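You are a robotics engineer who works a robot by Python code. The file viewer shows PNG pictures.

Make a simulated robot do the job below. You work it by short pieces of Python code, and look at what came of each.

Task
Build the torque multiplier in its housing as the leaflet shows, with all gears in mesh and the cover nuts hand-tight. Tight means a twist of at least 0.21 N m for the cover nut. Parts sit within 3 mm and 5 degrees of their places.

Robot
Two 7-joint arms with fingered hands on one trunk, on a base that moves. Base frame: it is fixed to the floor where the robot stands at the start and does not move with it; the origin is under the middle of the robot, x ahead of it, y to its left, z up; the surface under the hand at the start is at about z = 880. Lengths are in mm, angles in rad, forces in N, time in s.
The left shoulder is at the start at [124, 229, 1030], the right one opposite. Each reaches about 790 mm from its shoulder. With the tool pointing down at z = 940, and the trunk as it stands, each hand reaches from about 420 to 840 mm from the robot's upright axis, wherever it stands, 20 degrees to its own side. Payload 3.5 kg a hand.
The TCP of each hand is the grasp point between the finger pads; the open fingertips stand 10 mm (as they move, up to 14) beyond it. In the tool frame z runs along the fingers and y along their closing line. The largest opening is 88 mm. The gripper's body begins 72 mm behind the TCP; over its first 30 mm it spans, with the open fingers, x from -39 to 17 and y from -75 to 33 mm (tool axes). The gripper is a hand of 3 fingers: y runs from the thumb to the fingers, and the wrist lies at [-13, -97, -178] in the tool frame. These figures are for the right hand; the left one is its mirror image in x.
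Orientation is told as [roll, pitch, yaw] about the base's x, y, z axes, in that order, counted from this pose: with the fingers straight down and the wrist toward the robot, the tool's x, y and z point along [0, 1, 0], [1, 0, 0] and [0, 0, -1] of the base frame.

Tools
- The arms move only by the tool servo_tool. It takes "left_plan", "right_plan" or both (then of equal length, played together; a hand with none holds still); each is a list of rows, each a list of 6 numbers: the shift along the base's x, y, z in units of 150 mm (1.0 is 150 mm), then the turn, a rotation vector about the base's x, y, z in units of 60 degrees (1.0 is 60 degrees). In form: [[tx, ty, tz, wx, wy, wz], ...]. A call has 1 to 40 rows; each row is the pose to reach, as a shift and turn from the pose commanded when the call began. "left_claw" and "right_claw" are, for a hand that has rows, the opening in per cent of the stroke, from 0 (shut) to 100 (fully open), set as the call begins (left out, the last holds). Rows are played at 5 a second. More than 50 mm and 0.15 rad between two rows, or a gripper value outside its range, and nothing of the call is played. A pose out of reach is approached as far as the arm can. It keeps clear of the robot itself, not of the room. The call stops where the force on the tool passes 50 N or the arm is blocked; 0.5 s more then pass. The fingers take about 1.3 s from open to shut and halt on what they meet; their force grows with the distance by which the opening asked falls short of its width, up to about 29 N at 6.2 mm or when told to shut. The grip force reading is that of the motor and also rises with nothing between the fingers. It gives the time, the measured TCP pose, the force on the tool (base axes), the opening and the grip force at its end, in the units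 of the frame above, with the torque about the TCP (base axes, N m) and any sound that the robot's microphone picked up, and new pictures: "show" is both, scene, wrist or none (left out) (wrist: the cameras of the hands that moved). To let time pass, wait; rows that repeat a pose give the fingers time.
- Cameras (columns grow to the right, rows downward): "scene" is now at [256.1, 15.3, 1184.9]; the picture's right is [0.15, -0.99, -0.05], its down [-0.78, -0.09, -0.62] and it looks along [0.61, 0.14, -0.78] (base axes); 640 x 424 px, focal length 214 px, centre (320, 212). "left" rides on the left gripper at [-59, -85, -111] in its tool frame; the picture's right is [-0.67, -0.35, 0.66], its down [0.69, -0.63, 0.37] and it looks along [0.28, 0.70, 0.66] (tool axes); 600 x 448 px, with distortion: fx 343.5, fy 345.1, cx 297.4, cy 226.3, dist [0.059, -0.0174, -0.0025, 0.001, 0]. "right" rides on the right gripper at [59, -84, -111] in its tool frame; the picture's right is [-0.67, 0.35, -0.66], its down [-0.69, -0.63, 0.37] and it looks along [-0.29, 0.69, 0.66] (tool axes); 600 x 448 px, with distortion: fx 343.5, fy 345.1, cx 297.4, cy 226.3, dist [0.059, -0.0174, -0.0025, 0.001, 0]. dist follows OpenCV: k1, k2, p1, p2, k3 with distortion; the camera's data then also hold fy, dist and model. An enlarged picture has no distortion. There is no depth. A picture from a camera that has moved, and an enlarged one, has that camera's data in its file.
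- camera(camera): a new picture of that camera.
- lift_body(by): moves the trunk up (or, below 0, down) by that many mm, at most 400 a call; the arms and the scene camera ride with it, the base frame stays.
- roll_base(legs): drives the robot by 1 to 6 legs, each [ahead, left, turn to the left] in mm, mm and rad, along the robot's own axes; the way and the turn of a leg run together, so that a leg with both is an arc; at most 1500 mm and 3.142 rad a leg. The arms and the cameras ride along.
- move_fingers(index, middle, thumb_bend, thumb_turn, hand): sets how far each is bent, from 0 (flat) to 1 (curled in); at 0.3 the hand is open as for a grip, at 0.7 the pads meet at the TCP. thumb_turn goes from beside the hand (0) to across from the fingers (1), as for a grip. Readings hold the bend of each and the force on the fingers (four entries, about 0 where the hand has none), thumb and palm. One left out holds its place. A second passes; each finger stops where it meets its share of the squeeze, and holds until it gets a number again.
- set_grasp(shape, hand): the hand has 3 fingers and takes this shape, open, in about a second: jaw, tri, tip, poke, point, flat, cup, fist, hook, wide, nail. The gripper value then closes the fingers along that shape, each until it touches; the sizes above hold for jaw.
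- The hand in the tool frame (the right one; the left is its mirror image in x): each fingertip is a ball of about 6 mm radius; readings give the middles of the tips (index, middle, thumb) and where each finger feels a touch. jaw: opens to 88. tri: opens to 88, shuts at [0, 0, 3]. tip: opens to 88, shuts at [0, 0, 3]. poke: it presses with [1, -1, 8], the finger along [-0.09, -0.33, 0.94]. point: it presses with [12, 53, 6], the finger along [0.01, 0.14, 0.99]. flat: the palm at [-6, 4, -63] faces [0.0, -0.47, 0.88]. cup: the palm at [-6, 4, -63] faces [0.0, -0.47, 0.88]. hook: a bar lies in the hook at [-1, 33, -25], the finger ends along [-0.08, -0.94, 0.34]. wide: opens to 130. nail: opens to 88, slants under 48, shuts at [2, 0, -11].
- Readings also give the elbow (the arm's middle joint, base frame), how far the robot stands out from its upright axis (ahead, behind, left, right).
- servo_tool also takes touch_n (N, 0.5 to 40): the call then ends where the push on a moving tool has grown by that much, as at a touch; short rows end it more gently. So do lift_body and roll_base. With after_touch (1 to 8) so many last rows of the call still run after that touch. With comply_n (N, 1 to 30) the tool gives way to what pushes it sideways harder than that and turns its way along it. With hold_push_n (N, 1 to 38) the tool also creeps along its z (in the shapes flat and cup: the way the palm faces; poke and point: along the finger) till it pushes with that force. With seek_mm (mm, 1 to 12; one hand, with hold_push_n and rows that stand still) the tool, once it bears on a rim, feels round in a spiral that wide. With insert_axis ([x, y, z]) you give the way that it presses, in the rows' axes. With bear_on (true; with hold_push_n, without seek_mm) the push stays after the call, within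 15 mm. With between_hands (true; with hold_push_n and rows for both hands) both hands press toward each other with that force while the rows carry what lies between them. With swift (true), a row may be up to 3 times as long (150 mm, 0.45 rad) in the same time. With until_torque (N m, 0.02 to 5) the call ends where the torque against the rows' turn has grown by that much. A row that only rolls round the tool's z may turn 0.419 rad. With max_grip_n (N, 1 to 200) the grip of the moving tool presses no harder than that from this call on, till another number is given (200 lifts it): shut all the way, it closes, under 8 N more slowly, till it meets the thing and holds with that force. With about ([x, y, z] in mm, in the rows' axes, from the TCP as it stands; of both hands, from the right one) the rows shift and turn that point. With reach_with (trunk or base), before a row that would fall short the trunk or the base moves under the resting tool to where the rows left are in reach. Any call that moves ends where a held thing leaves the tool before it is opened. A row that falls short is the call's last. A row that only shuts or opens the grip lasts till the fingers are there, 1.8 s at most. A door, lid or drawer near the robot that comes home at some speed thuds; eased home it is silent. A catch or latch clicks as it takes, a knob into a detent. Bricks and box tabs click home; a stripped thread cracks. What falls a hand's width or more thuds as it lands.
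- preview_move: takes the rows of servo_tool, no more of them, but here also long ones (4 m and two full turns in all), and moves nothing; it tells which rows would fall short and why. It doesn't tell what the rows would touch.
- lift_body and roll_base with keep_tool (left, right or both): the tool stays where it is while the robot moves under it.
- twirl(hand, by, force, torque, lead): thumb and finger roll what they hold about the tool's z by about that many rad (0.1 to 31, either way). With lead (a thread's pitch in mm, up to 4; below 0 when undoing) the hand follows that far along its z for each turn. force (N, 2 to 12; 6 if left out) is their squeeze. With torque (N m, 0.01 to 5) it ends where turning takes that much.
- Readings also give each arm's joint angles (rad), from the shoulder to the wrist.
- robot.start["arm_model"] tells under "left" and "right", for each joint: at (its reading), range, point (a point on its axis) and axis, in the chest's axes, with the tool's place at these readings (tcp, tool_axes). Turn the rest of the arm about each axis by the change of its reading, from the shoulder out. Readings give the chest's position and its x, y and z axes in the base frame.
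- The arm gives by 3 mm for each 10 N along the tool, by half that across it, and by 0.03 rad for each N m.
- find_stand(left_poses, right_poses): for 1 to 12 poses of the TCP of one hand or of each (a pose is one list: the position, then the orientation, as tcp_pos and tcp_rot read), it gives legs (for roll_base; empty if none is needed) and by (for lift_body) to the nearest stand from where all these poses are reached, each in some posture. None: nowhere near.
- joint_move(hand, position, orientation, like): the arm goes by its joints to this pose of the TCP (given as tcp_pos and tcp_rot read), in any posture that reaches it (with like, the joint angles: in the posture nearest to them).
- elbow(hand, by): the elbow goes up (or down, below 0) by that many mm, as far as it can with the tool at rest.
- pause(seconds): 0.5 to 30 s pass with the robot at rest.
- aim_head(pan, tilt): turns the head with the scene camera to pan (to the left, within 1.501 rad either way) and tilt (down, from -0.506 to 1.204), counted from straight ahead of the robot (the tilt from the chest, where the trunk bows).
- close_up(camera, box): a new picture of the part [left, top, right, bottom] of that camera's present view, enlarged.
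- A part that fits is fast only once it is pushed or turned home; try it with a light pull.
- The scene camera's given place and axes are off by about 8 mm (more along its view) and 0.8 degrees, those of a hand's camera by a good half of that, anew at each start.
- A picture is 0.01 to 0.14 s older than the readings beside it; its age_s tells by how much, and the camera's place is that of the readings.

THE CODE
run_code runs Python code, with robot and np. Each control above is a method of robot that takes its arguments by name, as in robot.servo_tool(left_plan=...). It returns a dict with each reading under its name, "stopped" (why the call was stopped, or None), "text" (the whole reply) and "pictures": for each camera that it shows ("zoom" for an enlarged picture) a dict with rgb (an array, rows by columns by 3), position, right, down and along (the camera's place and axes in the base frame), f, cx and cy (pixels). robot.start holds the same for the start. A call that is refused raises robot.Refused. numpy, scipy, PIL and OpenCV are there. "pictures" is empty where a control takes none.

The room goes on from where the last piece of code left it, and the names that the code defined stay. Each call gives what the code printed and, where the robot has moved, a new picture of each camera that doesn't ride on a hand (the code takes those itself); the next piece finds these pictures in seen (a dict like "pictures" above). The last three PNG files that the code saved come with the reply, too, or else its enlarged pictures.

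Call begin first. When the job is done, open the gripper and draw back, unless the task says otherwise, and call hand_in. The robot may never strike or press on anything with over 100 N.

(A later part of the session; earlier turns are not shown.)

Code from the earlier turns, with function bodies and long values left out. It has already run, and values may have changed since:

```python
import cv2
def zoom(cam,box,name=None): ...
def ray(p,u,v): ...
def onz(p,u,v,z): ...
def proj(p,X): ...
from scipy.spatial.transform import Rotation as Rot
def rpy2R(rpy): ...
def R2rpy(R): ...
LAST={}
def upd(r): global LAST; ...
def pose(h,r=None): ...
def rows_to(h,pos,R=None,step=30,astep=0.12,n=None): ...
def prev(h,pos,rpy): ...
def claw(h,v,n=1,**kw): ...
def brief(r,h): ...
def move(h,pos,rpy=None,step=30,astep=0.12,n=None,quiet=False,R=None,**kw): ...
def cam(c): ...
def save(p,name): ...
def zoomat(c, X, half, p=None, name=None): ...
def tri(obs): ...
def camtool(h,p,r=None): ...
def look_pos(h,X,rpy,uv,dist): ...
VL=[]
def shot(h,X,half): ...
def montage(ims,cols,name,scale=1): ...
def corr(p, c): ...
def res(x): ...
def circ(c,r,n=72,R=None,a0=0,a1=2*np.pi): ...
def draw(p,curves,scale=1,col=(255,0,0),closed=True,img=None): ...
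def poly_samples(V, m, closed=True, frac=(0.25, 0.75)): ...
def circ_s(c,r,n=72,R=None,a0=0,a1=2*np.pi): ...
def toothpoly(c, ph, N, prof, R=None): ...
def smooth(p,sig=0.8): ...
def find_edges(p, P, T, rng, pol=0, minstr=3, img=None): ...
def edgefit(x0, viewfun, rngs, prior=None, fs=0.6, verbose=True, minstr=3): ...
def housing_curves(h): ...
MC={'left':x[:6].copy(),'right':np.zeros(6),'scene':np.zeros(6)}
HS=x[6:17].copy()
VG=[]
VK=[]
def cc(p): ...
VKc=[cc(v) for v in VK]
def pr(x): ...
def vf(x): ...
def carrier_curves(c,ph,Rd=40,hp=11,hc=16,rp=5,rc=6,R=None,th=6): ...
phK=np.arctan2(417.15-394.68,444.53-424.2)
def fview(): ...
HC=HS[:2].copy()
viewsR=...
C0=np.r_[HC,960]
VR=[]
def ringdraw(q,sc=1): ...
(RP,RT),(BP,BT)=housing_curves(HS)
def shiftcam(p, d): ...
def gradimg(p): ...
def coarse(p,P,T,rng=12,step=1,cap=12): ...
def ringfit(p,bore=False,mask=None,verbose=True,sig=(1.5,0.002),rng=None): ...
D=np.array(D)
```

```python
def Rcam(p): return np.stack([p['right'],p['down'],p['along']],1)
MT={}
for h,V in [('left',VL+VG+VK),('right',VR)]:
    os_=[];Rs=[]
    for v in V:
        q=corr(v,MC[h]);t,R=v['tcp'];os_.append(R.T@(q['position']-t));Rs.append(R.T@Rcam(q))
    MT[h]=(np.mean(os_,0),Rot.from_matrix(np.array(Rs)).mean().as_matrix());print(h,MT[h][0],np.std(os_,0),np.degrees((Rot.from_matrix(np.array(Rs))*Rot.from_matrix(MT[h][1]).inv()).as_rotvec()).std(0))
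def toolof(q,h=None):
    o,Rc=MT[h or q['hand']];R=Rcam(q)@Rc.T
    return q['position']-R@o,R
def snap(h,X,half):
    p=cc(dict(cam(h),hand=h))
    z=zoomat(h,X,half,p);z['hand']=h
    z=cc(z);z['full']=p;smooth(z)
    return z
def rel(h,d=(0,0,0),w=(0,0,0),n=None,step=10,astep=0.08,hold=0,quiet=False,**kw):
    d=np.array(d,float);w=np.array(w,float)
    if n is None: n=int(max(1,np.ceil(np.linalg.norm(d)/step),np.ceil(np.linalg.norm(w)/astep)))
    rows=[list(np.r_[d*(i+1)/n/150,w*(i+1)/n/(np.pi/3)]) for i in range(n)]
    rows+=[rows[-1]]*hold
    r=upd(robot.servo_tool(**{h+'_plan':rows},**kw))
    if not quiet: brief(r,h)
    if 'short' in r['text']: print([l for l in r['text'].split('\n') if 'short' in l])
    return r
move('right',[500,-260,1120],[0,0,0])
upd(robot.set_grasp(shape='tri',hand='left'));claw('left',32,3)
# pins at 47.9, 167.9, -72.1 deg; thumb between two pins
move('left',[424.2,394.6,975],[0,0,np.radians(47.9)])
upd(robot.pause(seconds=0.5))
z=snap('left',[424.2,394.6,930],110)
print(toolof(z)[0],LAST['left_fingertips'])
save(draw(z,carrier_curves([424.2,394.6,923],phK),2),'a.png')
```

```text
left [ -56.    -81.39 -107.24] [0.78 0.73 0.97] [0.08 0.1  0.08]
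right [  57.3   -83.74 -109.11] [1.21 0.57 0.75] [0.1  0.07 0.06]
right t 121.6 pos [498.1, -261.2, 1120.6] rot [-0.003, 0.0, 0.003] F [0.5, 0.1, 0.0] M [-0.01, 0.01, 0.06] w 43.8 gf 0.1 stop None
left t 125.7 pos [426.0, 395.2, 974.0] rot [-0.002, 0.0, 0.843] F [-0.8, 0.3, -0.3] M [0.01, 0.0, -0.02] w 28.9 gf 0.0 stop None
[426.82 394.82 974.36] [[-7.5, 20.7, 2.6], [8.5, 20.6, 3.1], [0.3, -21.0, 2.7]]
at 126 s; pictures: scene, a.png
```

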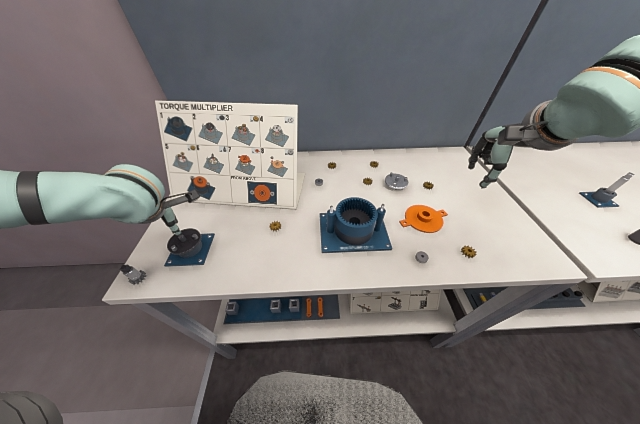

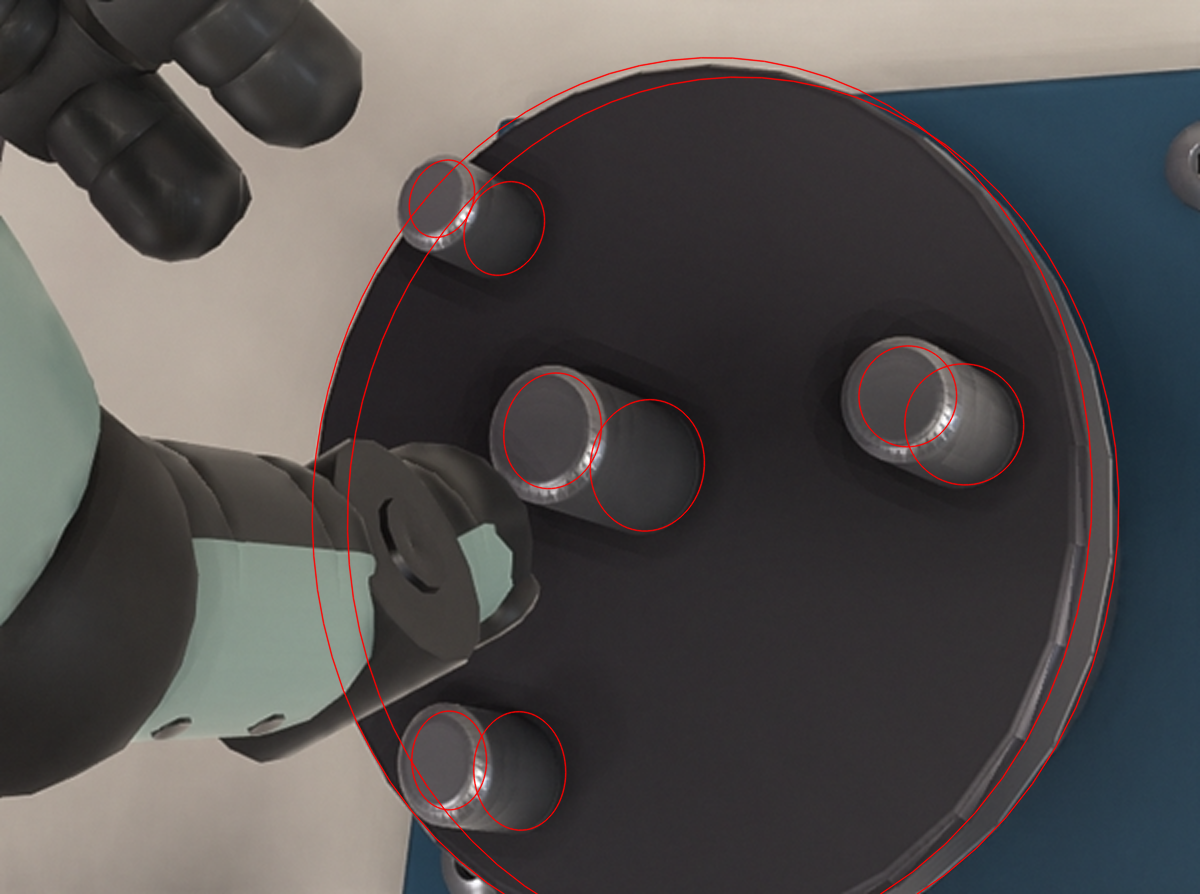

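```python
def cyl_s(campos,o,R,r,z0,z1,far=None,near=None,n=5,na=9,span=75):
    # silhouette samples of a cylinder: two side lines, far arc (r,z), near arc (r,z)
    c=R.T@(campos-o);D=np.hypot(c[0],c[1]);a=np.arctan2(c[1],c[0]);b=np.arccos(min(r/D,0.999))
    P=[];T=[]
    for sg in (1,-1):
        for zz in np.linspace(z0,z1,n):
            P.append([r*np.cos(a+sg*b),r*np.sin(a+sg*b),zz]);T.append([0,0,sg])
    for arc,a0 in ((far,a+np.pi),(near,a)):
        if arc is not None:
            for t in a0+np.radians(np.linspace(-span,span,na)):
                P.append([arc[0]*np.cos(t),arc[0]*np.sin(t),arc[1]]);T.append([-np.sin(t),np.cos(t),0])
    return np.array(P)@R.T+o,np.array(T,float)@R.T
def carrier_s(campos,c,R,dims,pins=(0,1,2),centre=True,base=True):
    rp,hp,rc,hc,dr=dims
    Ps=[];Ts=[]
    for k in pins:
        a=k*2*np.pi/3
        P,T=cyl_s(campos,c+R@[30*np.cos(a),30*np.sin(a),0],R,rp,2,hp-1,(rp-dr,hp),(rp,0) if base else None);Ps.append(P);Ts.append(T)
    if centre:
        P,T=cyl_s(campos,c,R,rc,2,hc-1,(rc-dr,hc),(rc,0) if base else None);Ps.append(P);Ts.append(T)
    return np.vstack(Ps),np.vstack(Ts)
def Rof(x): return Rot.from_rotvec([x[0],x[1],0]).as_matrix()@Rot.from_euler('z',x[2]).as_matrix()
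def dots(p,P,sc=2,img=None,col=(255,0,0)):
    im=cv2.resize(p['rgb'],None,fx=sc,fy=sc,interpolation=cv2.INTER_CUBIC) if img is None else img
    for u,v in (proj(p,P)+0.5)*sc-0.5: cv2.circle(im,(int(round(u*16)),int(round(v*16))),20,col,-1,cv2.LINE_AA,4)
    return im
VV=VKc+[z]
def vf(x):
    out=[]
    for i,v in enumerate(VV):
        q=shiftcam(v,np.r_[x[9+3*i:12+3*i],0,0,0])
        out.append((q,*carrier_s(q['position'],x[:3],Rof([0,0,x[3]]),x[4:9]),0))
    return out
x,s=edgefit(np.r_[424.2,394.6,923,phK,5,10.3,6,15.3,0.1,np.zeros(15)],vf,[5,4,3,2,2],lambda x:np.r_[x[9:]/0.7,(x[8]-0.1)/0.05],minstr=1.2)
print(x[:9],np.degrees(x[3]),x[9:].reshape(-1,3))
KD=x[4:9].copy()
o=vf(x)
montage([dots(o[i][0],o[i][1],1.5) for i in (3,4)],2,'a.png')
zz=o[4][0];print('tool',toolof(zz)[0]);xK=x[:4].copy()
```

```text
n 534 median px 0.18 inl 0.91
[423.72 394.66 923.96   0.84   4.99  11.     5.99  16.07   0.01] 47.99478412011471 [[ 0.94  0.   -0.79]
 [-1.01  0.6  -0.98]
 [ 0.29  0.01  0.55]
 [-0.18 -0.34  0.46]
 [-0.05 -0.26  0.75]]
tool [426.77 394.55 975.12]
at 126 s; pictures: a.png
```

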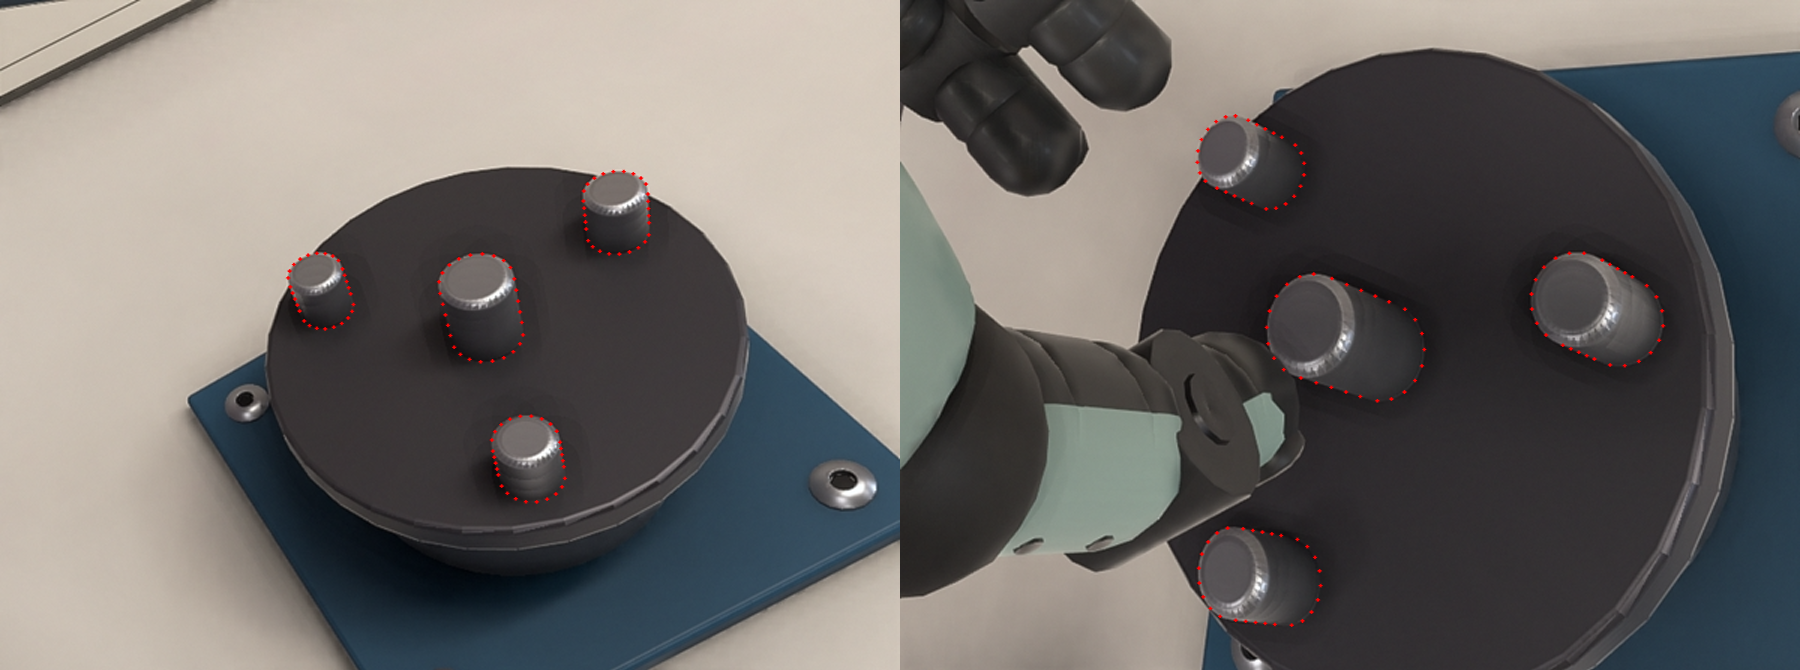

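```python
KD=np.array([5,11,6,16,0.0])
def carrierfit(q,c,R,pins=(0,1,2),centre=True,tilt=0.002,rngs=(6,4,3,2,2),base=True,sigp=3,verbose=True,dims=None,co=True):
    dims=KD if dims is None else dims
    c=np.array(c,float)
    def RR(x): return Rot.from_rotvec(x[3:6]).as_matrix()@R
    def vf(x): return [(q,*carrier_s(q['position'],x[:3],RR(x),dims,pins,centre,base),0)]
    x0=np.r_[c,0,0,0]
    if co:
        _,P,T,_=vf(x0)[0];depth=(c-q['position'])@q['along']
        d,sc=coarse(q,P,T,rng=int(2.5*q['f']/depth),cap=5);x0[:3]+=d
    x,s=edgefit(x0,vf,rngs,lambda x:np.r_[(x[:3]-c)/sigp,x[3:5]/tilt,x[5]/0.1],minstr=1.2,verbose=verbose)
    return x[:3],RR(x),vf(x)[0][1]
def yawof(R): return np.degrees(np.arctan2(R[1,0],R[0,0]))
def tiltof(R): return np.degrees(R[:2,2])
claw('left',24,3)
rel('left',[-3,0.1,-25])
upd(robot.pause(seconds=0.5))
z=snap('left',[423.7,394.7,930],110)
c,Rk,P=carrierfit(z,xK[:3],Rof([0,0,xK[3]]),pins=(0,2))
t,R=toolof(z);print(c,yawof(Rk),'tool',t,'pin in tool',R.T@(c-t),LAST['left_fingertips'])
save(dots(z,P),'a.png')
```

```text
left t 128.6 pos [422.6, 394.3, 949.9] rot [-0.001, 0.0, 0.841] F [0.4, 0.2, 0.6] M [0.03, -0.01, 0.0] w 21.2 gf 0.0 stop None
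n 69 median px 0.14 inl 0.88
[423.69 394.84 924.24] 47.922163361173965 tool [422.69 394.41 950.04] pin in tool [-0.5   0.97 25.8 ] [[-8.5, 15.9, 2.1], [8.0, 16.0, 2.8], [0.3, -16.7, 3.3]]
at 129 s; pictures: scene, a.png
```

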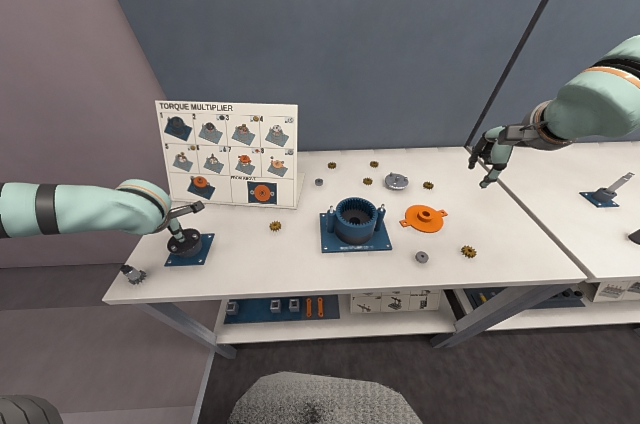

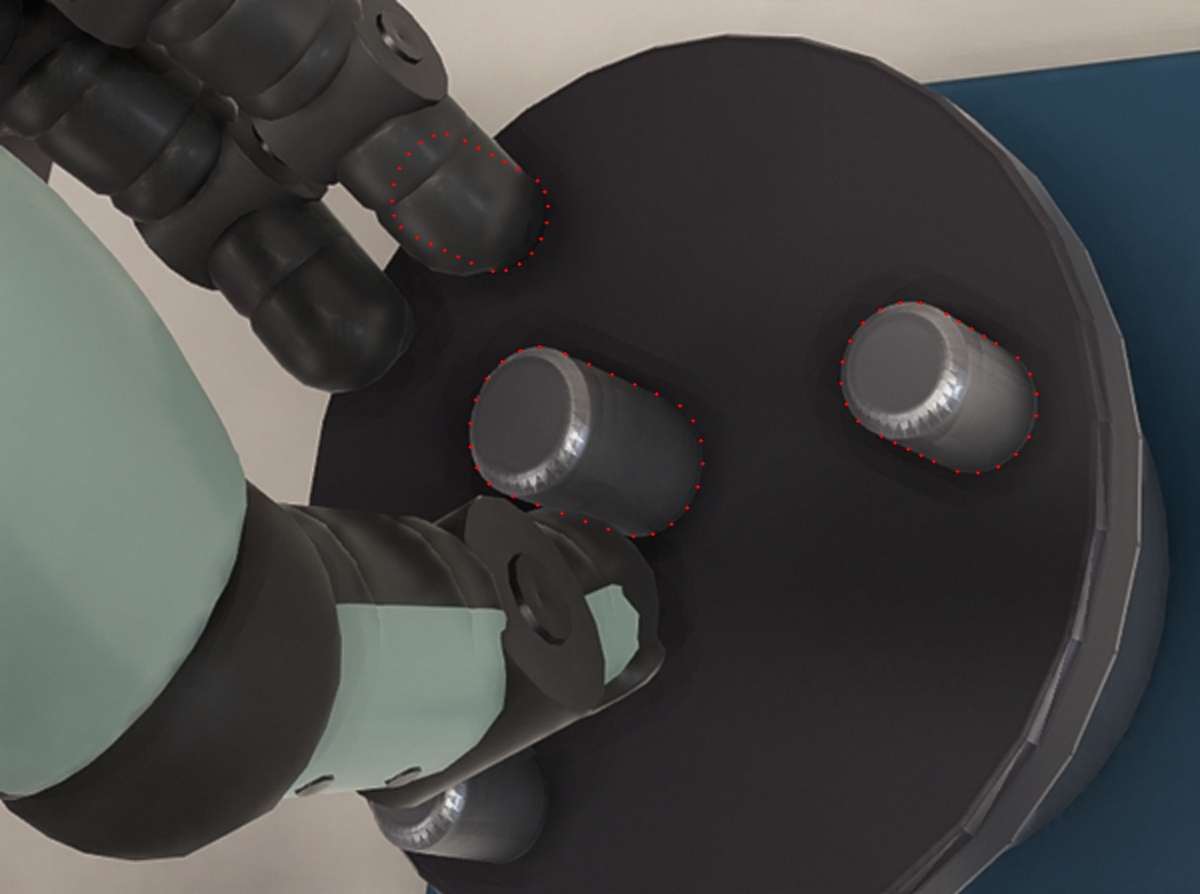

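```python
r=upd(robot.pause(seconds=1));F0=np.array(r['left_force']);print(F0)
rel('left',[0.3,0,-13.5],step=4,touch_n=4)
r=claw('left',0,2,max_grip_n=20);brief(r,'left');print(r['left_fingertips'],r['left_finger forces']);print([l for l in r['text'].split('\n') if 'touch' in l])
r=rel('left',[0,0,8],step=2)
r=upd(robot.pause(seconds=1));print(r['text'])
z=snap('left',[423.7,394.7,935],110)
c,Rk,P=carrierfit(z,c+[0,0,8],Rk,pins=(1,2),tilt=0.03)
t,R=toolof(z);print(c,yawof(Rk),tiltof(Rk),'tool',t,'pin in tool',R.T@(c-t))
save(dots(z,P),'a.png')
```

```text
[-0.5  0.   0.8]
left t 131.2 pos [422.6, 394.2, 936.8] rot [-0.001, 0.0, 0.841] F [0.4, 0.1, 0.2] M [-0.01, 0.0, 0.01] w 21.2 gf 0.0 stop None
left t 132.9 pos [422.3, 393.9, 935.5] rot [-0.002, 0.0, 0.841] F [-2.2, -1.2, -0.7] M [-0.04, -0.03, 0.01] w 0.2 gf 19.9 stop None
[[-7.4, 10.8, 4.5], [8.7, 0.8, 1.7], [-0.5, -5.7, 1.9]] [16.1, 12.6, 0.1, 0.1, 17.9, 0.1]
['left_touch: [[-5.1, 7.7, 5.2], [5.0, 2.9, 2.3], [-0.8, -2.1, 1.6]]']
left t 134.2 pos [424.2, 394.3, 943.8] rot [-0.002, 0.002, 0.841] F [2.4, -7.1, 0.2] M [-0.14, -0.13, -0.04] w 0.2 gf 20.2 stop None
clock: 135.2
left_tcp_pos: [424.6, 391.1, 943.9]
left_tcp_rot: [-0.009, -0.002, 0.836]
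left_force: [2.0, -9.0, -0.3]
left_mean force: [2.09, -8.47, -0.22]
left_moment: [-0.16, -0.17, -0.06]
left_gripper_width: 0.2
left_gripper_force: 19.6
left_shape: tri
left_bend: [0.65, 0.72, 0.76, 1.0]
left_finger forces: [42.0, 33.7, 0.0, 0.0, 12.7, 0.0]
left_fingertips: [[-3.3, 8.2, 4.9], [11.2, 1.5, 1.1], [-1.0, 3.8, -1.2]]
left_touch: [[-0.7, 9.8, 7.7], [9.7, 8.3, 1.3], [0.5, 5.6, -0.1]]
left_joint angles: [1.684, 1.653, -1.911, 2.262, 1.304, -1.503, 2.454]
left_elbow: [167.9, 509.9, 1261.9]
right_tcp_pos: [500.5, -262.1, 1120.8]
right_tcp_rot: [-0.001, 0.0, 0.003]
right_force: [-0.1, -0.4, -0.3]
right_mean force: [-0.14, 0.04, 0.27]
right_moment: [-0.01, 0.01, 0.02]
right_gripper_width: 43.8
right_gripper_force: 0.0
right_shape: tip
right_bend: [0.49, 0.93, 0.5, 1.0]
right_finger forces: [0.0, 0.0, 0.1, 0.1, 0.0, 0.1]
right_fingertips: [[-0.5, 27.8, 2.7], [-7.3, -3.0, -40.2], [0.8, -29.5, 2.3]]
right_joint angles: [2.351, 1.484, -2.065, 2.049, -1.97, 1.129, -2.398]
right_elbow: [186.6, -461.1, 1347.6]
trunk travel left (down, up): [-247.0, 208.0]
robot x, y, heading: [1.3, 1.0, -0.0]
stands out: [545.0, 230.0, 583.0, 541.0]
chest position: [8.1, -2.0, 1171.3]
chest axes: [[0.993, 0.0001, -0.1178], [0.0, 1.0, 0.0015], [0.1178, -0.0015, 0.993]]
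head pan, tilt: [0.099, 0.698]
n 30 median px 0.35 inl 0.70
[424.33 397.31 933.18] 48.288341829330896 [-0.84 -1.29] tool [424.6  391.73 943.16] pin in tool [4.01 3.93 9.96]
at 135 s; pictures: scene, a.png
```

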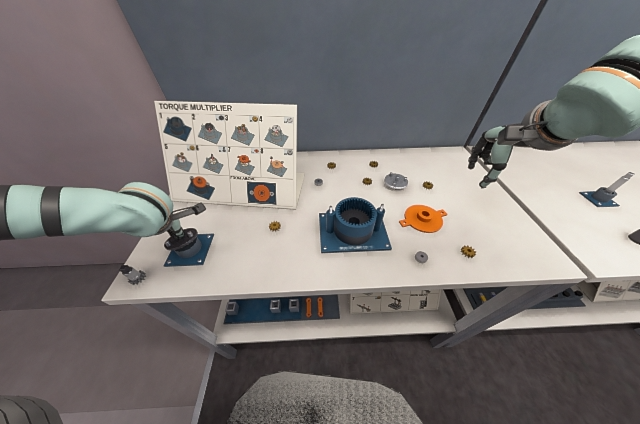

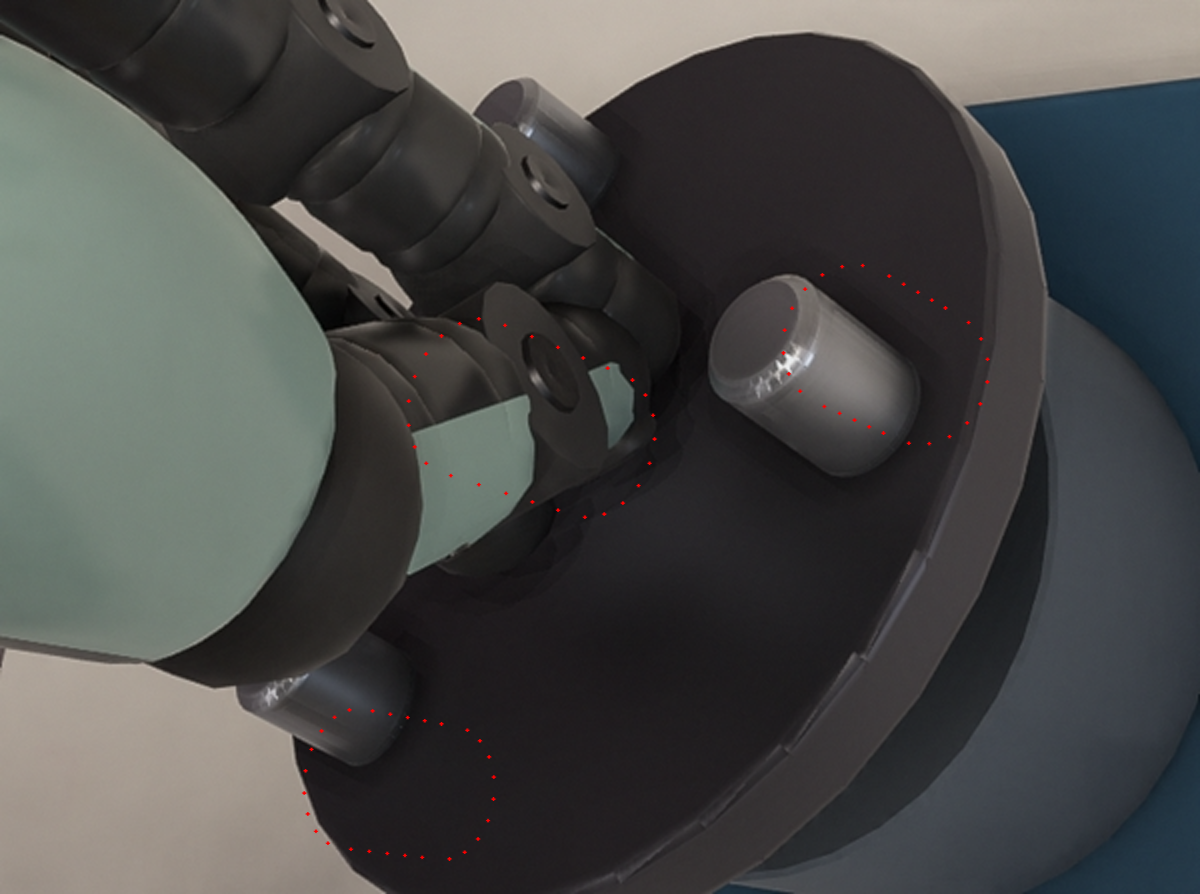

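```python
p=cam('scene')
a=zoomat('scene',[424,395,925],54,p)
b=zoomat('left',[424,395,915],200)
montage([a,b],2,'a.png',1.4)
```

```text
at 135 s; pictures: a.png
```

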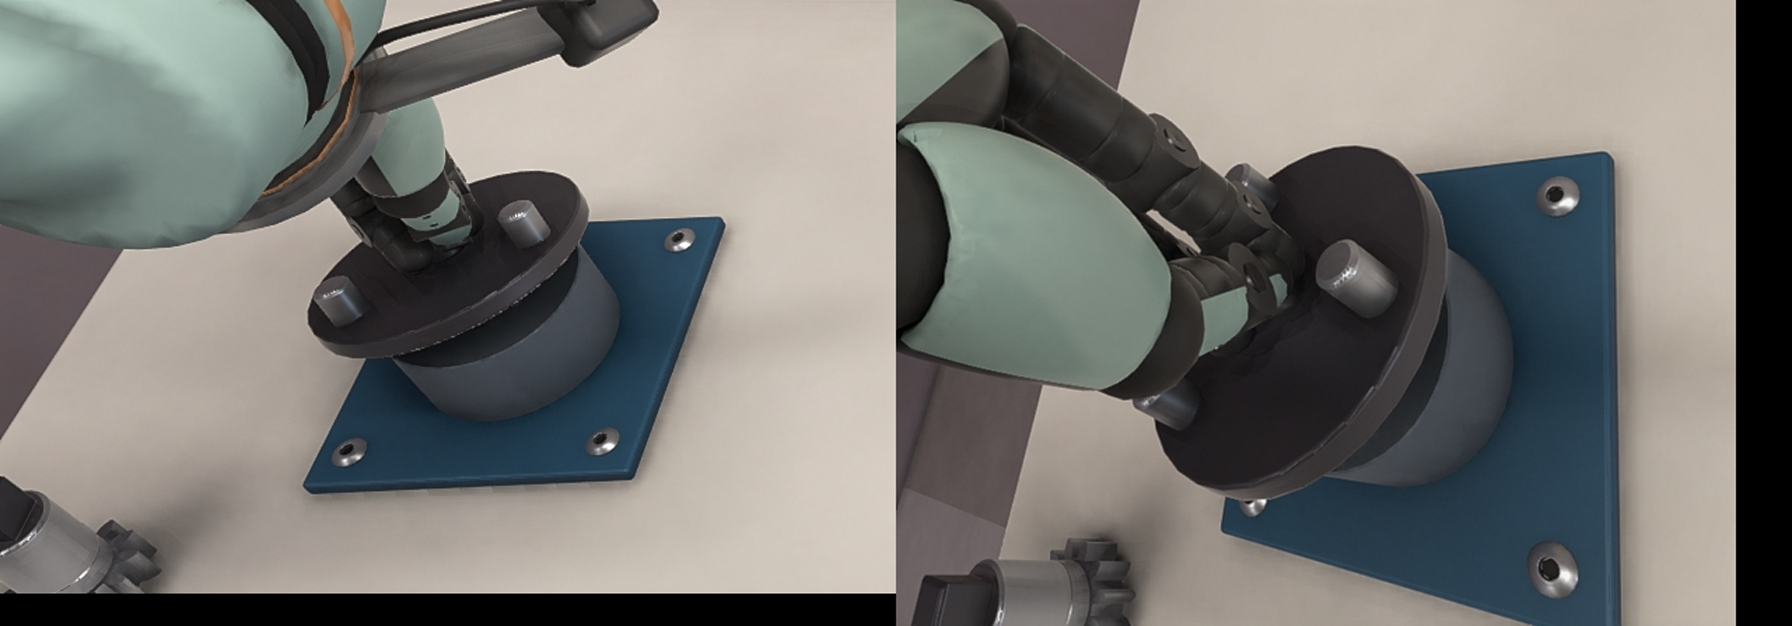

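```python
r=claw('left',8,3,max_grip_n=5);brief(r,'left');print(r['left_fingertips'],r['left_finger forces'])
r=claw('left',24,4);brief(r,'left');print(r['left_fingertips'],r['left_finger forces'])
a=zoomat('scene',[424,395,925],54)
b=zoomat('left',[424,395,915],200)
montage([a,b],2,'a.png',1.4)
```

```text
left t 138.0 pos [425.3, 388.5, 949.3] rot [-0.015, -0.004, 0.835] F [-3.0, -2.1, 12.0] M [0.11, 0.08, 0.06] w 5.9 gf 0.1 stop None
[[-7.1, 9.8, 3.0], [7.3, 7.3, 2.5], [0.0, -9.4, 2.9]] [0.0, 11.6, 0.1, 0.1, 0.1, 0.1]
left t 140.0 pos [426.9, 388.3, 947.7] rot [-0.018, -0.002, 0.831] F [0.3, 0.3, -0.3] M [0.02, 0.01, -0.02] w 20.3 gf 0.1 stop None
[[-6.9, 15.4, 2.7], [7.4, 16.3, 3.3], [0.1, -17.1, 4.0]] [0.1, 0.0, 0.0, 0.0, 0.0, 0.0]
at 140 s; pictures: scene, a.png
```

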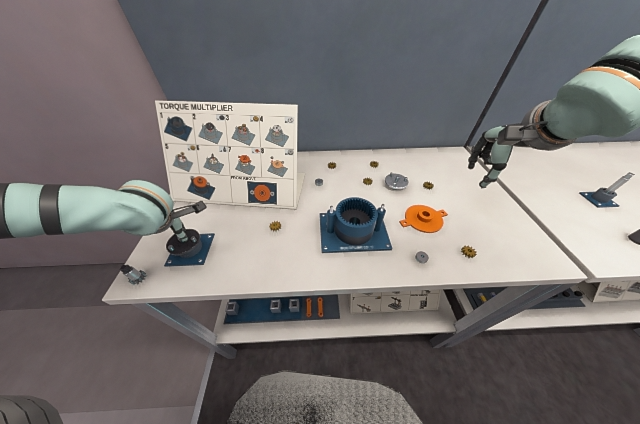

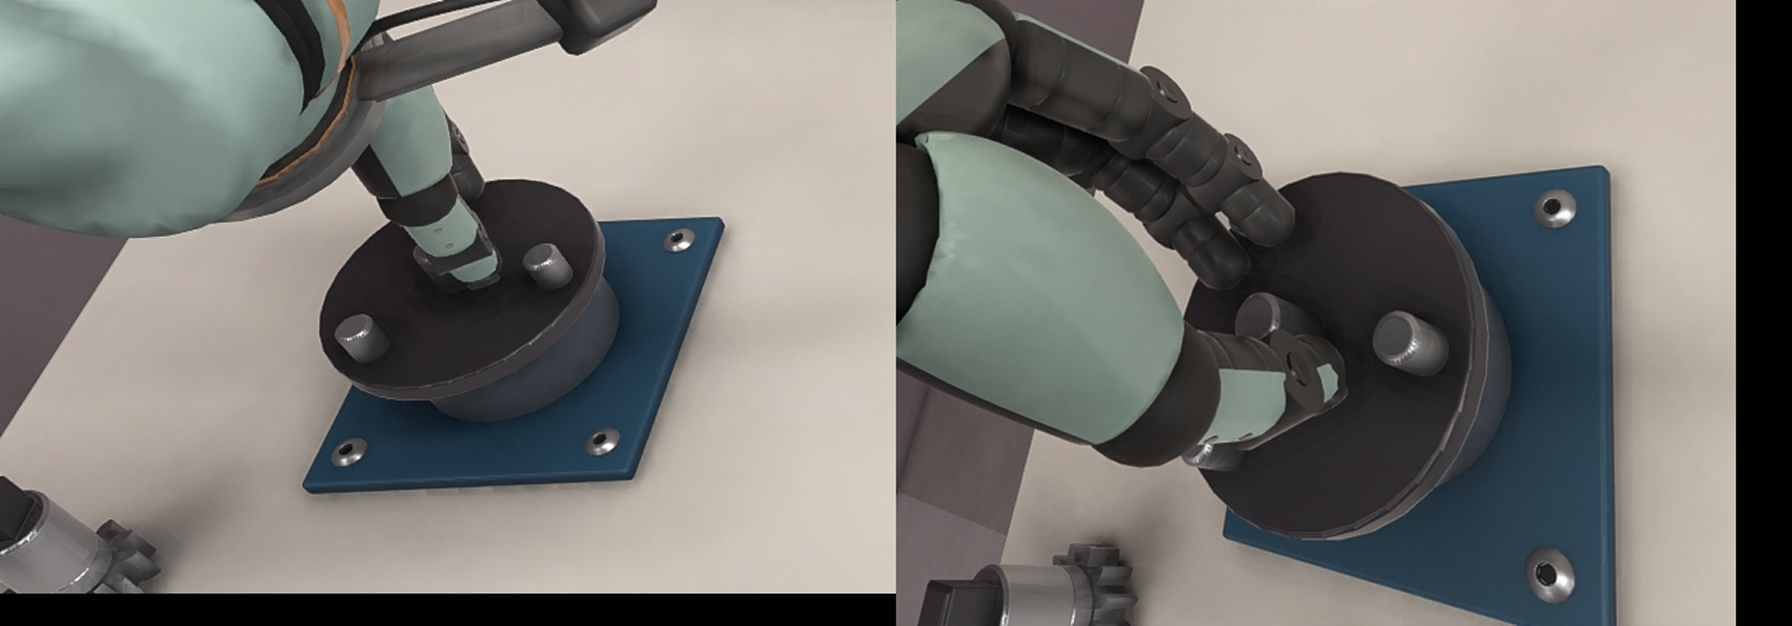

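```python
rel('left',[0,0,40])
upd(robot.set_grasp(shape='tip',hand='left'));claw('left',28,3)
move('left',[423.7,394.7,965],[0,0,np.radians(18)])
upd(robot.pause(seconds=0.5))
z=snap('left',[423.7,394.7,930],120)
c,Rk,P=carrierfit(z,xK[:3],Rof([0,0,xK[3]]),pins=(0,2),tilt=0.03,rngs=(12,8,6,4,3,2))
t,R=toolof(z);print(c,yawof(Rk),tiltof(Rk),'tool',t,'pin in tool',R.T@(c-t),LAST['left_fingertips'])
save(dots(z,P),'a.png')
```

```text
left t 141.4 pos [423.9, 395.1, 983.4] rot [-0.004, 0.001, 0.839] F [-0.7, -0.3, -0.1] M [-0.02, 0.0, 0.02] w 20.3 gf 0.0 stop None
left t 145.6 pos [424.5, 394.3, 965.1] rot [0.006, -0.002, 0.306] F [-0.4, -0.2, 0.4] M [0.01, 0.0, 0.0] w 24.9 gf 0.0 stop None
n 40 median px 0.68 inl 0.65
[423.11 397.02 922.83] 45.091612352954485 [0.67 0.08] tool [424.3  394.37 965.86] pin in tool [ 2.68 -0.49 43.04] [[0.1, 18.8, 2.6], [6.9, -2.6, -39.5], [0.0, -18.5, 2.4]]
at 146 s; pictures: scene, a.png
```

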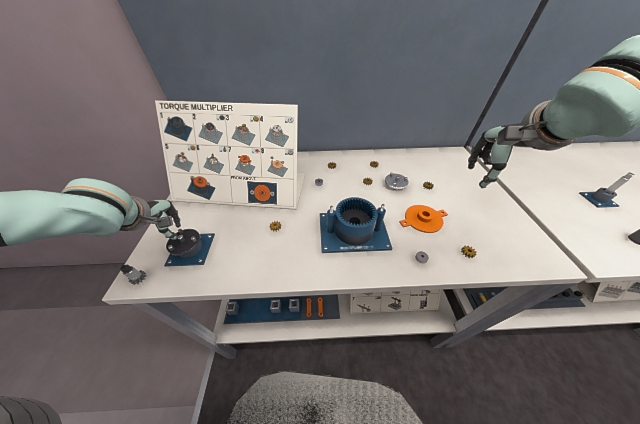

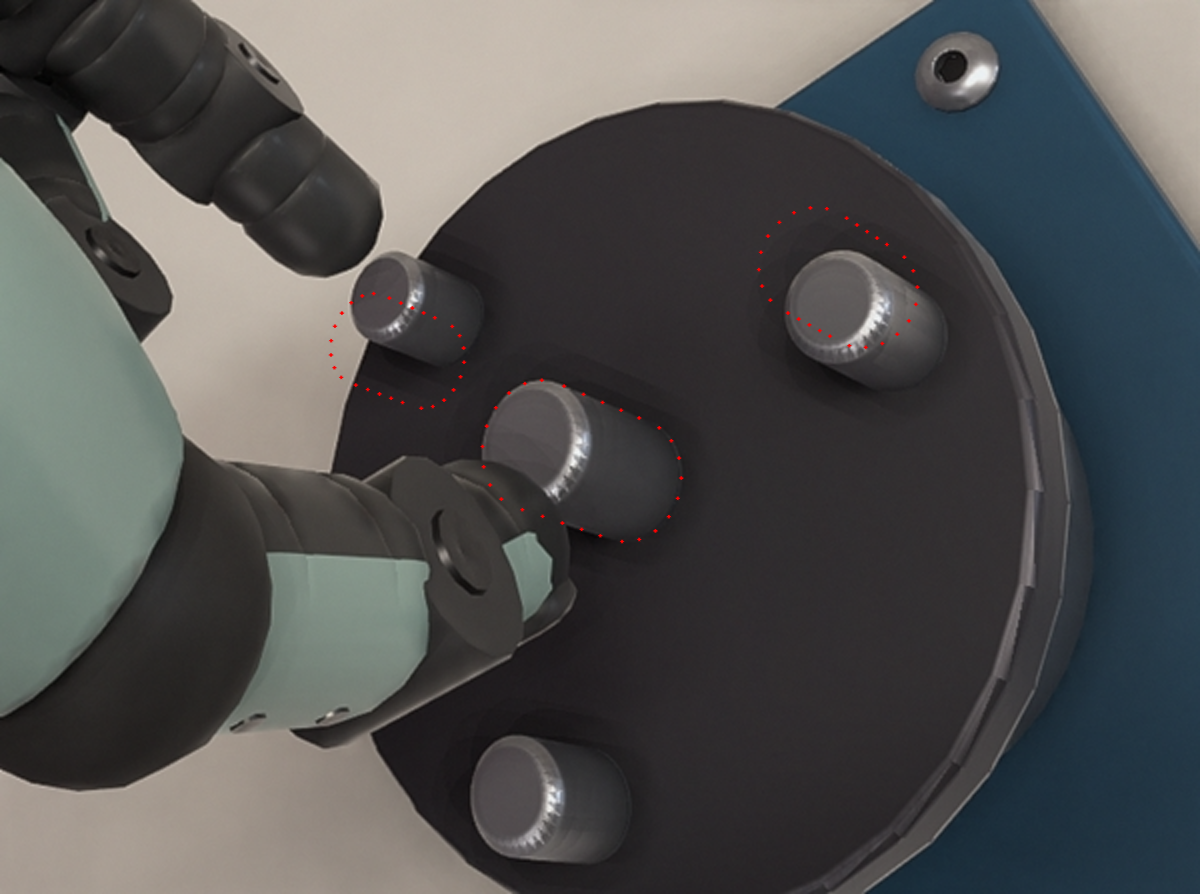

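```python
def coarse(p,P,T,rng=12,step=1,cap=12):
    gx,gy=gradimg(p)
    uv=proj(p,P);t=proj(p,P+0.05*T)-uv;t/=np.linalg.norm(t,axis=1)[:,None]+1e-9;n=np.stack([t[:,1],-t[:,0]],1).astype(np.float32)
    H,W=gx.shape[:2]
    o=np.arange(-rng,rng+1,step).astype(int);du,dv=[a.ravel() for a in np.meshgrid(o,o)]
    sc=np.zeros(len(du))
    for (u0,v0),nn in zip(np.round(uv).astype(int),n):
        u=u0+du;v=v0+dv;ok=(u>=0)&(u<W)&(v>=0)&(v<H)
        u=np.clip(u,0,W-1);v=np.clip(v,0,H-1)
        g=gx[v,u]*nn[0]+gy[v,u]*nn[1]
        sc+=np.minimum(np.sqrt((g*g).sum(1)),cap)*ok
    k=np.argmax(sc)
    depth=np.mean((P-p['position'])@p['along'])
    return (du[k]*p['right']+dv[k]*p['down'])*depth/p['f'],sc[k]/len(P)
def carrierscan(q,c,R,angs,pins=(0,1,2),centre=True,mm=4,dims=None):
    best=(-1,)
    c=np.array(c,float);depth=(c-q['position'])@q['along']
    for a in angs:
        Ra=R@Rot.from_euler('z',a,degrees=True).as_matrix()
        d,sc=coarse(q,*carrier_s(q['position'],c,Ra,KD if dims is None else dims,pins,centre),rng=int(mm*q['f']/depth),step=2,cap=5)
        if sc>best[0]: best=(sc,c+d,Ra,a)
    return best[1],best[2]
c,Rk=carrierscan(z,xK[:3],Rof([0,0,xK[3]]),np.arange(-20,5,1.))
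c,Rk,P=carrierfit(z,c,Rk,tilt=0.03,co=False)
t,R=toolof(z);print(c,yawof(Rk),tiltof(Rk),'tool',t,'pin in tool',R.T@(c-t),LAST['left_fingertips'])
save(dots(z,P),'a.png')
```

```text
n 107 median px 0.16 inl 0.90
[422.72 396.38 923.82] 35.38234727639535 [0.2  0.11] tool [424.3  394.37 965.86] pin in tool [ 2.2  -1.05 42.05] [[0.1, 18.8, 2.6], [6.9, -2.6, -39.5], [0.0, -18.5, 2.4]]
at 146 s; pictures: a.png
```

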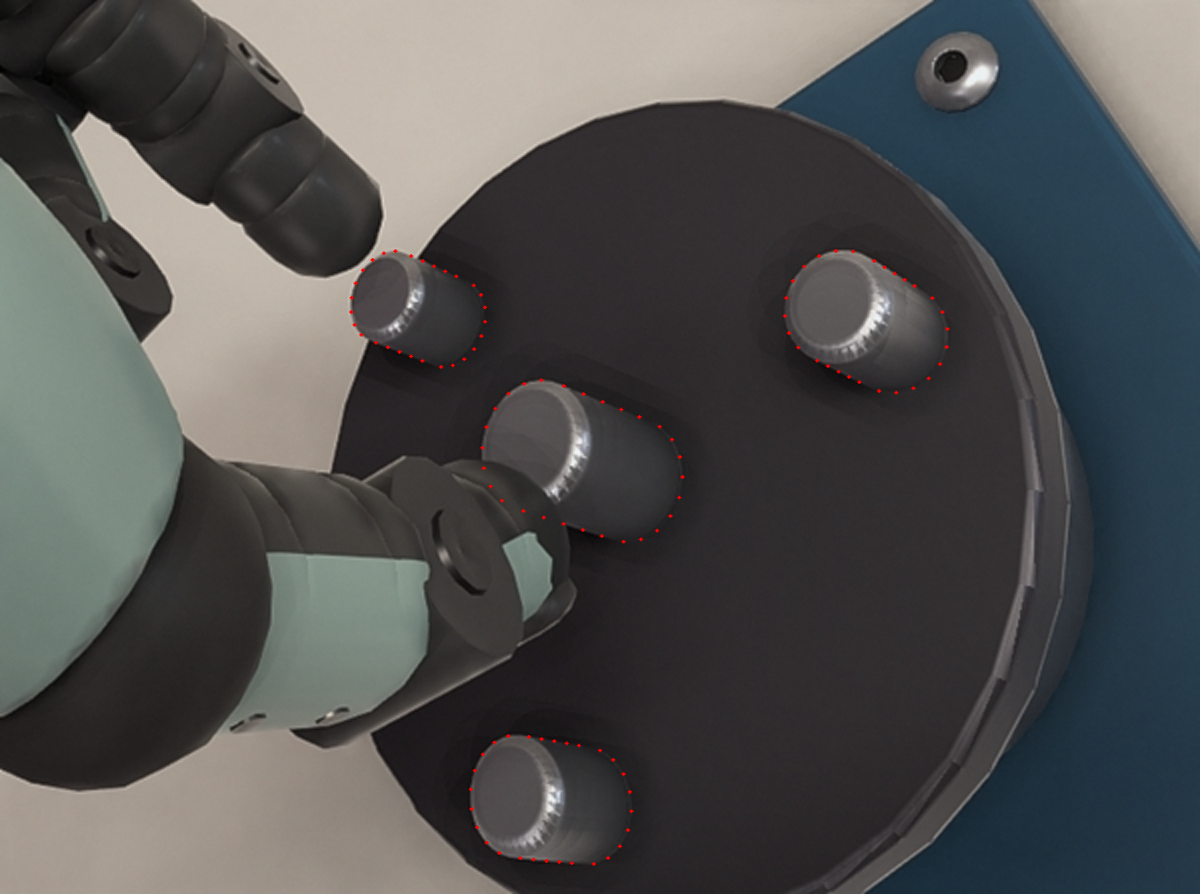

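```python
claw('left',22,3)
rel('left',np.r_[c[:2]-t[:2],-17],[0,0,np.radians(-12)])
upd(robot.pause(seconds=0.5))
z=snap('left',[423.7,394.7,930],120)
c,Rk,P=carrierfit(z,c,Rk,tilt=0.002)
t,R=toolof(z);print(c,yawof(Rk),tiltof(Rk),'tool',t,'pin in tool',R.T@(c-t),LAST['left_fingertips'])
rel('left',np.r_[c[:2]-t[:2],c[2]+12.5-t[2]],step=4,touch_n=4)
upd(robot.pause(seconds=0.5))
z=snap('left',[423.7,394.7,930],120)
c,Rk,P=carrierfit(z,c,Rk,tilt=0.002,centre=False)
t,R=toolof(z);print(c,yawof(Rk),tiltof(Rk),'tool',t,'pin in tool',R.T@(c-t),LAST['left_fingertips'])
save(dots(z,P),'a.png')
```

```text
left t 148.1 pos [421.9, 397.1, 950.7] rot [0.007, 0.002, 0.101] F [0.3, 0.0, -0.2] M [-0.05, -0.01, 0.01] w 20.5 gf 0.1 stop None
n 90 median px 0.11 inl 0.93
[423.59 396.84 923.74] 35.2942027919238 [0.15 0.1 ] tool [422.89 397.29 948.81] pin in tool [-0.65  0.68 25.07] [[0.0, 16.8, 2.3], [7.2, -2.7, -40.1], [0.6, -15.8, 1.7]]
left t 149.8 pos [422.9, 395.1, 936.7] rot [0.005, 0.002, 0.103] F [-0.2, -0.1, -0.1] M [-0.01, 0.03, -0.02] w 20.5 gf 0.0 stop None
n 61 median px 0.13 inl 0.87
[422.62 397.35 923.69] 35.28178505131862 [0.18 0.07] tool [422.92 396.71 935.85] pin in tool [ 0.61 -0.2  12.16] [[0.0, 16.8, 2.3], [7.2, -2.7, -40.1], [0.6, -15.8, 1.7]]
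at 150 s; pictures: scene, a.png
```

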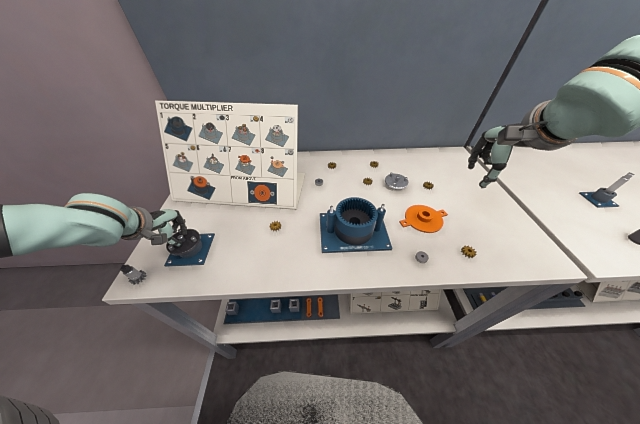

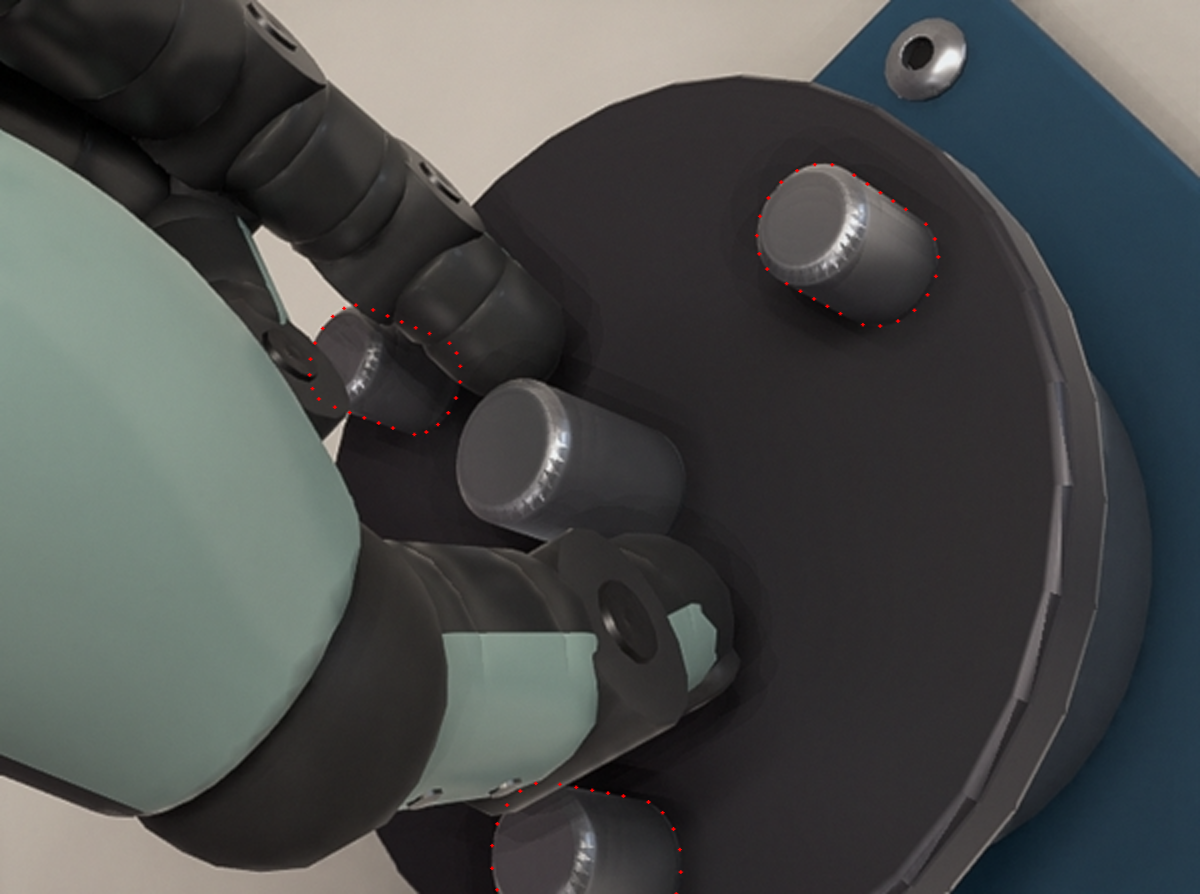

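```python
def fing(r,h): print('  tips',r[h+'_fingertips'],'ff',r[h+'_finger forces'],'touch',r.get(h+'_touch'))
r=upd(robot.pause(seconds=2));F0=np.array(r['left_mean force']);print(F0)
r=claw('left',0,3,max_grip_n=6);brief(r,'left');fing(r,'left')
def kcheck(dz=0,centre=False,pins=(0,1,2),name='a.png'):
    global c,Rk,z,t,R
    z=snap('left',c+[0,0,6+dz],130)
    c,Rk=carrierscan(z,c+[0,0,dz],Rk,np.arange(-4,4.1,1.),pins,centre)
    c,Rk,P=carrierfit(z,c,Rk,pins,centre,tilt=0.05,co=False,rngs=(10,8,6,4,3,2,2))
    t,R=toolof(z);print(c,'yaw',yawof(Rk),'tilt',tiltof(Rk),'tool',t,'in tool',R.T@(c-t))
    save(dots(z,P),name)
upd(robot.pause(seconds=0.5))
kcheck()
r=rel('left',[0,0,4],step=2);r=upd(robot.pause(seconds=2));print(r['left_mean force']);fing(r,'left')
kcheck(4,name='b.png')
```

```text
[ 0.11 -0.15 -0.07]
left t 153.9 pos [422.7, 395.0, 936.8] rot [0.005, 0.002, 0.103] F [-0.5, -0.5, 1.4] M [0.03, -0.03, 0.04] w 10.1 gf 5.8 stop None
  tips [[-1.4, 8.9, 2.8], [7.4, -2.7, -44.8], [-0.5, -11.2, 2.0]] ff [5.0, 0.0, 0.0, 0.0, 5.2, 0.0] touch [[-0.5, 6.7, 2.5], None, [-0.2, -6.2, 2.2]]
n 74 median px 0.14 inl 0.93
[422.54 397.19 923.84] yaw 35.13956740960581 tilt [0.05 0.22] tool [422.92 396.61 935.75] in tool [ 0.57 -0.29 11.91]
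left t 155.3 pos [424.1, 396.2, 937.9] rot [0.005, 0.002, 0.103] F [0.3, 0.9, -4.6] M [-0.01, -0.03, -0.02] w 9.6 gf 5.8 stop None
[0.0, -0.26, -3.94]
  tips [[-1.4, 8.9, 2.8], [6.6, -1.4, -48.4], [-0.5, -11.2, 2.0]] ff [4.5, 0.1, 0.0, 0.0, 4.5, 0.0] touch [[0.7, 5.7, 2.7], None, [1.2, -5.8, 1.7]]
n 72 median px 0.14 inl 0.96
[423.04 396.37 924.28] yaw 35.95293562178754 tilt [0.22 0.35] tool [423.34 395.64 938.37] in tool [ 0.66 -0.21 14.09]
at 157 s; pictures: scene, a.png, b.png
```

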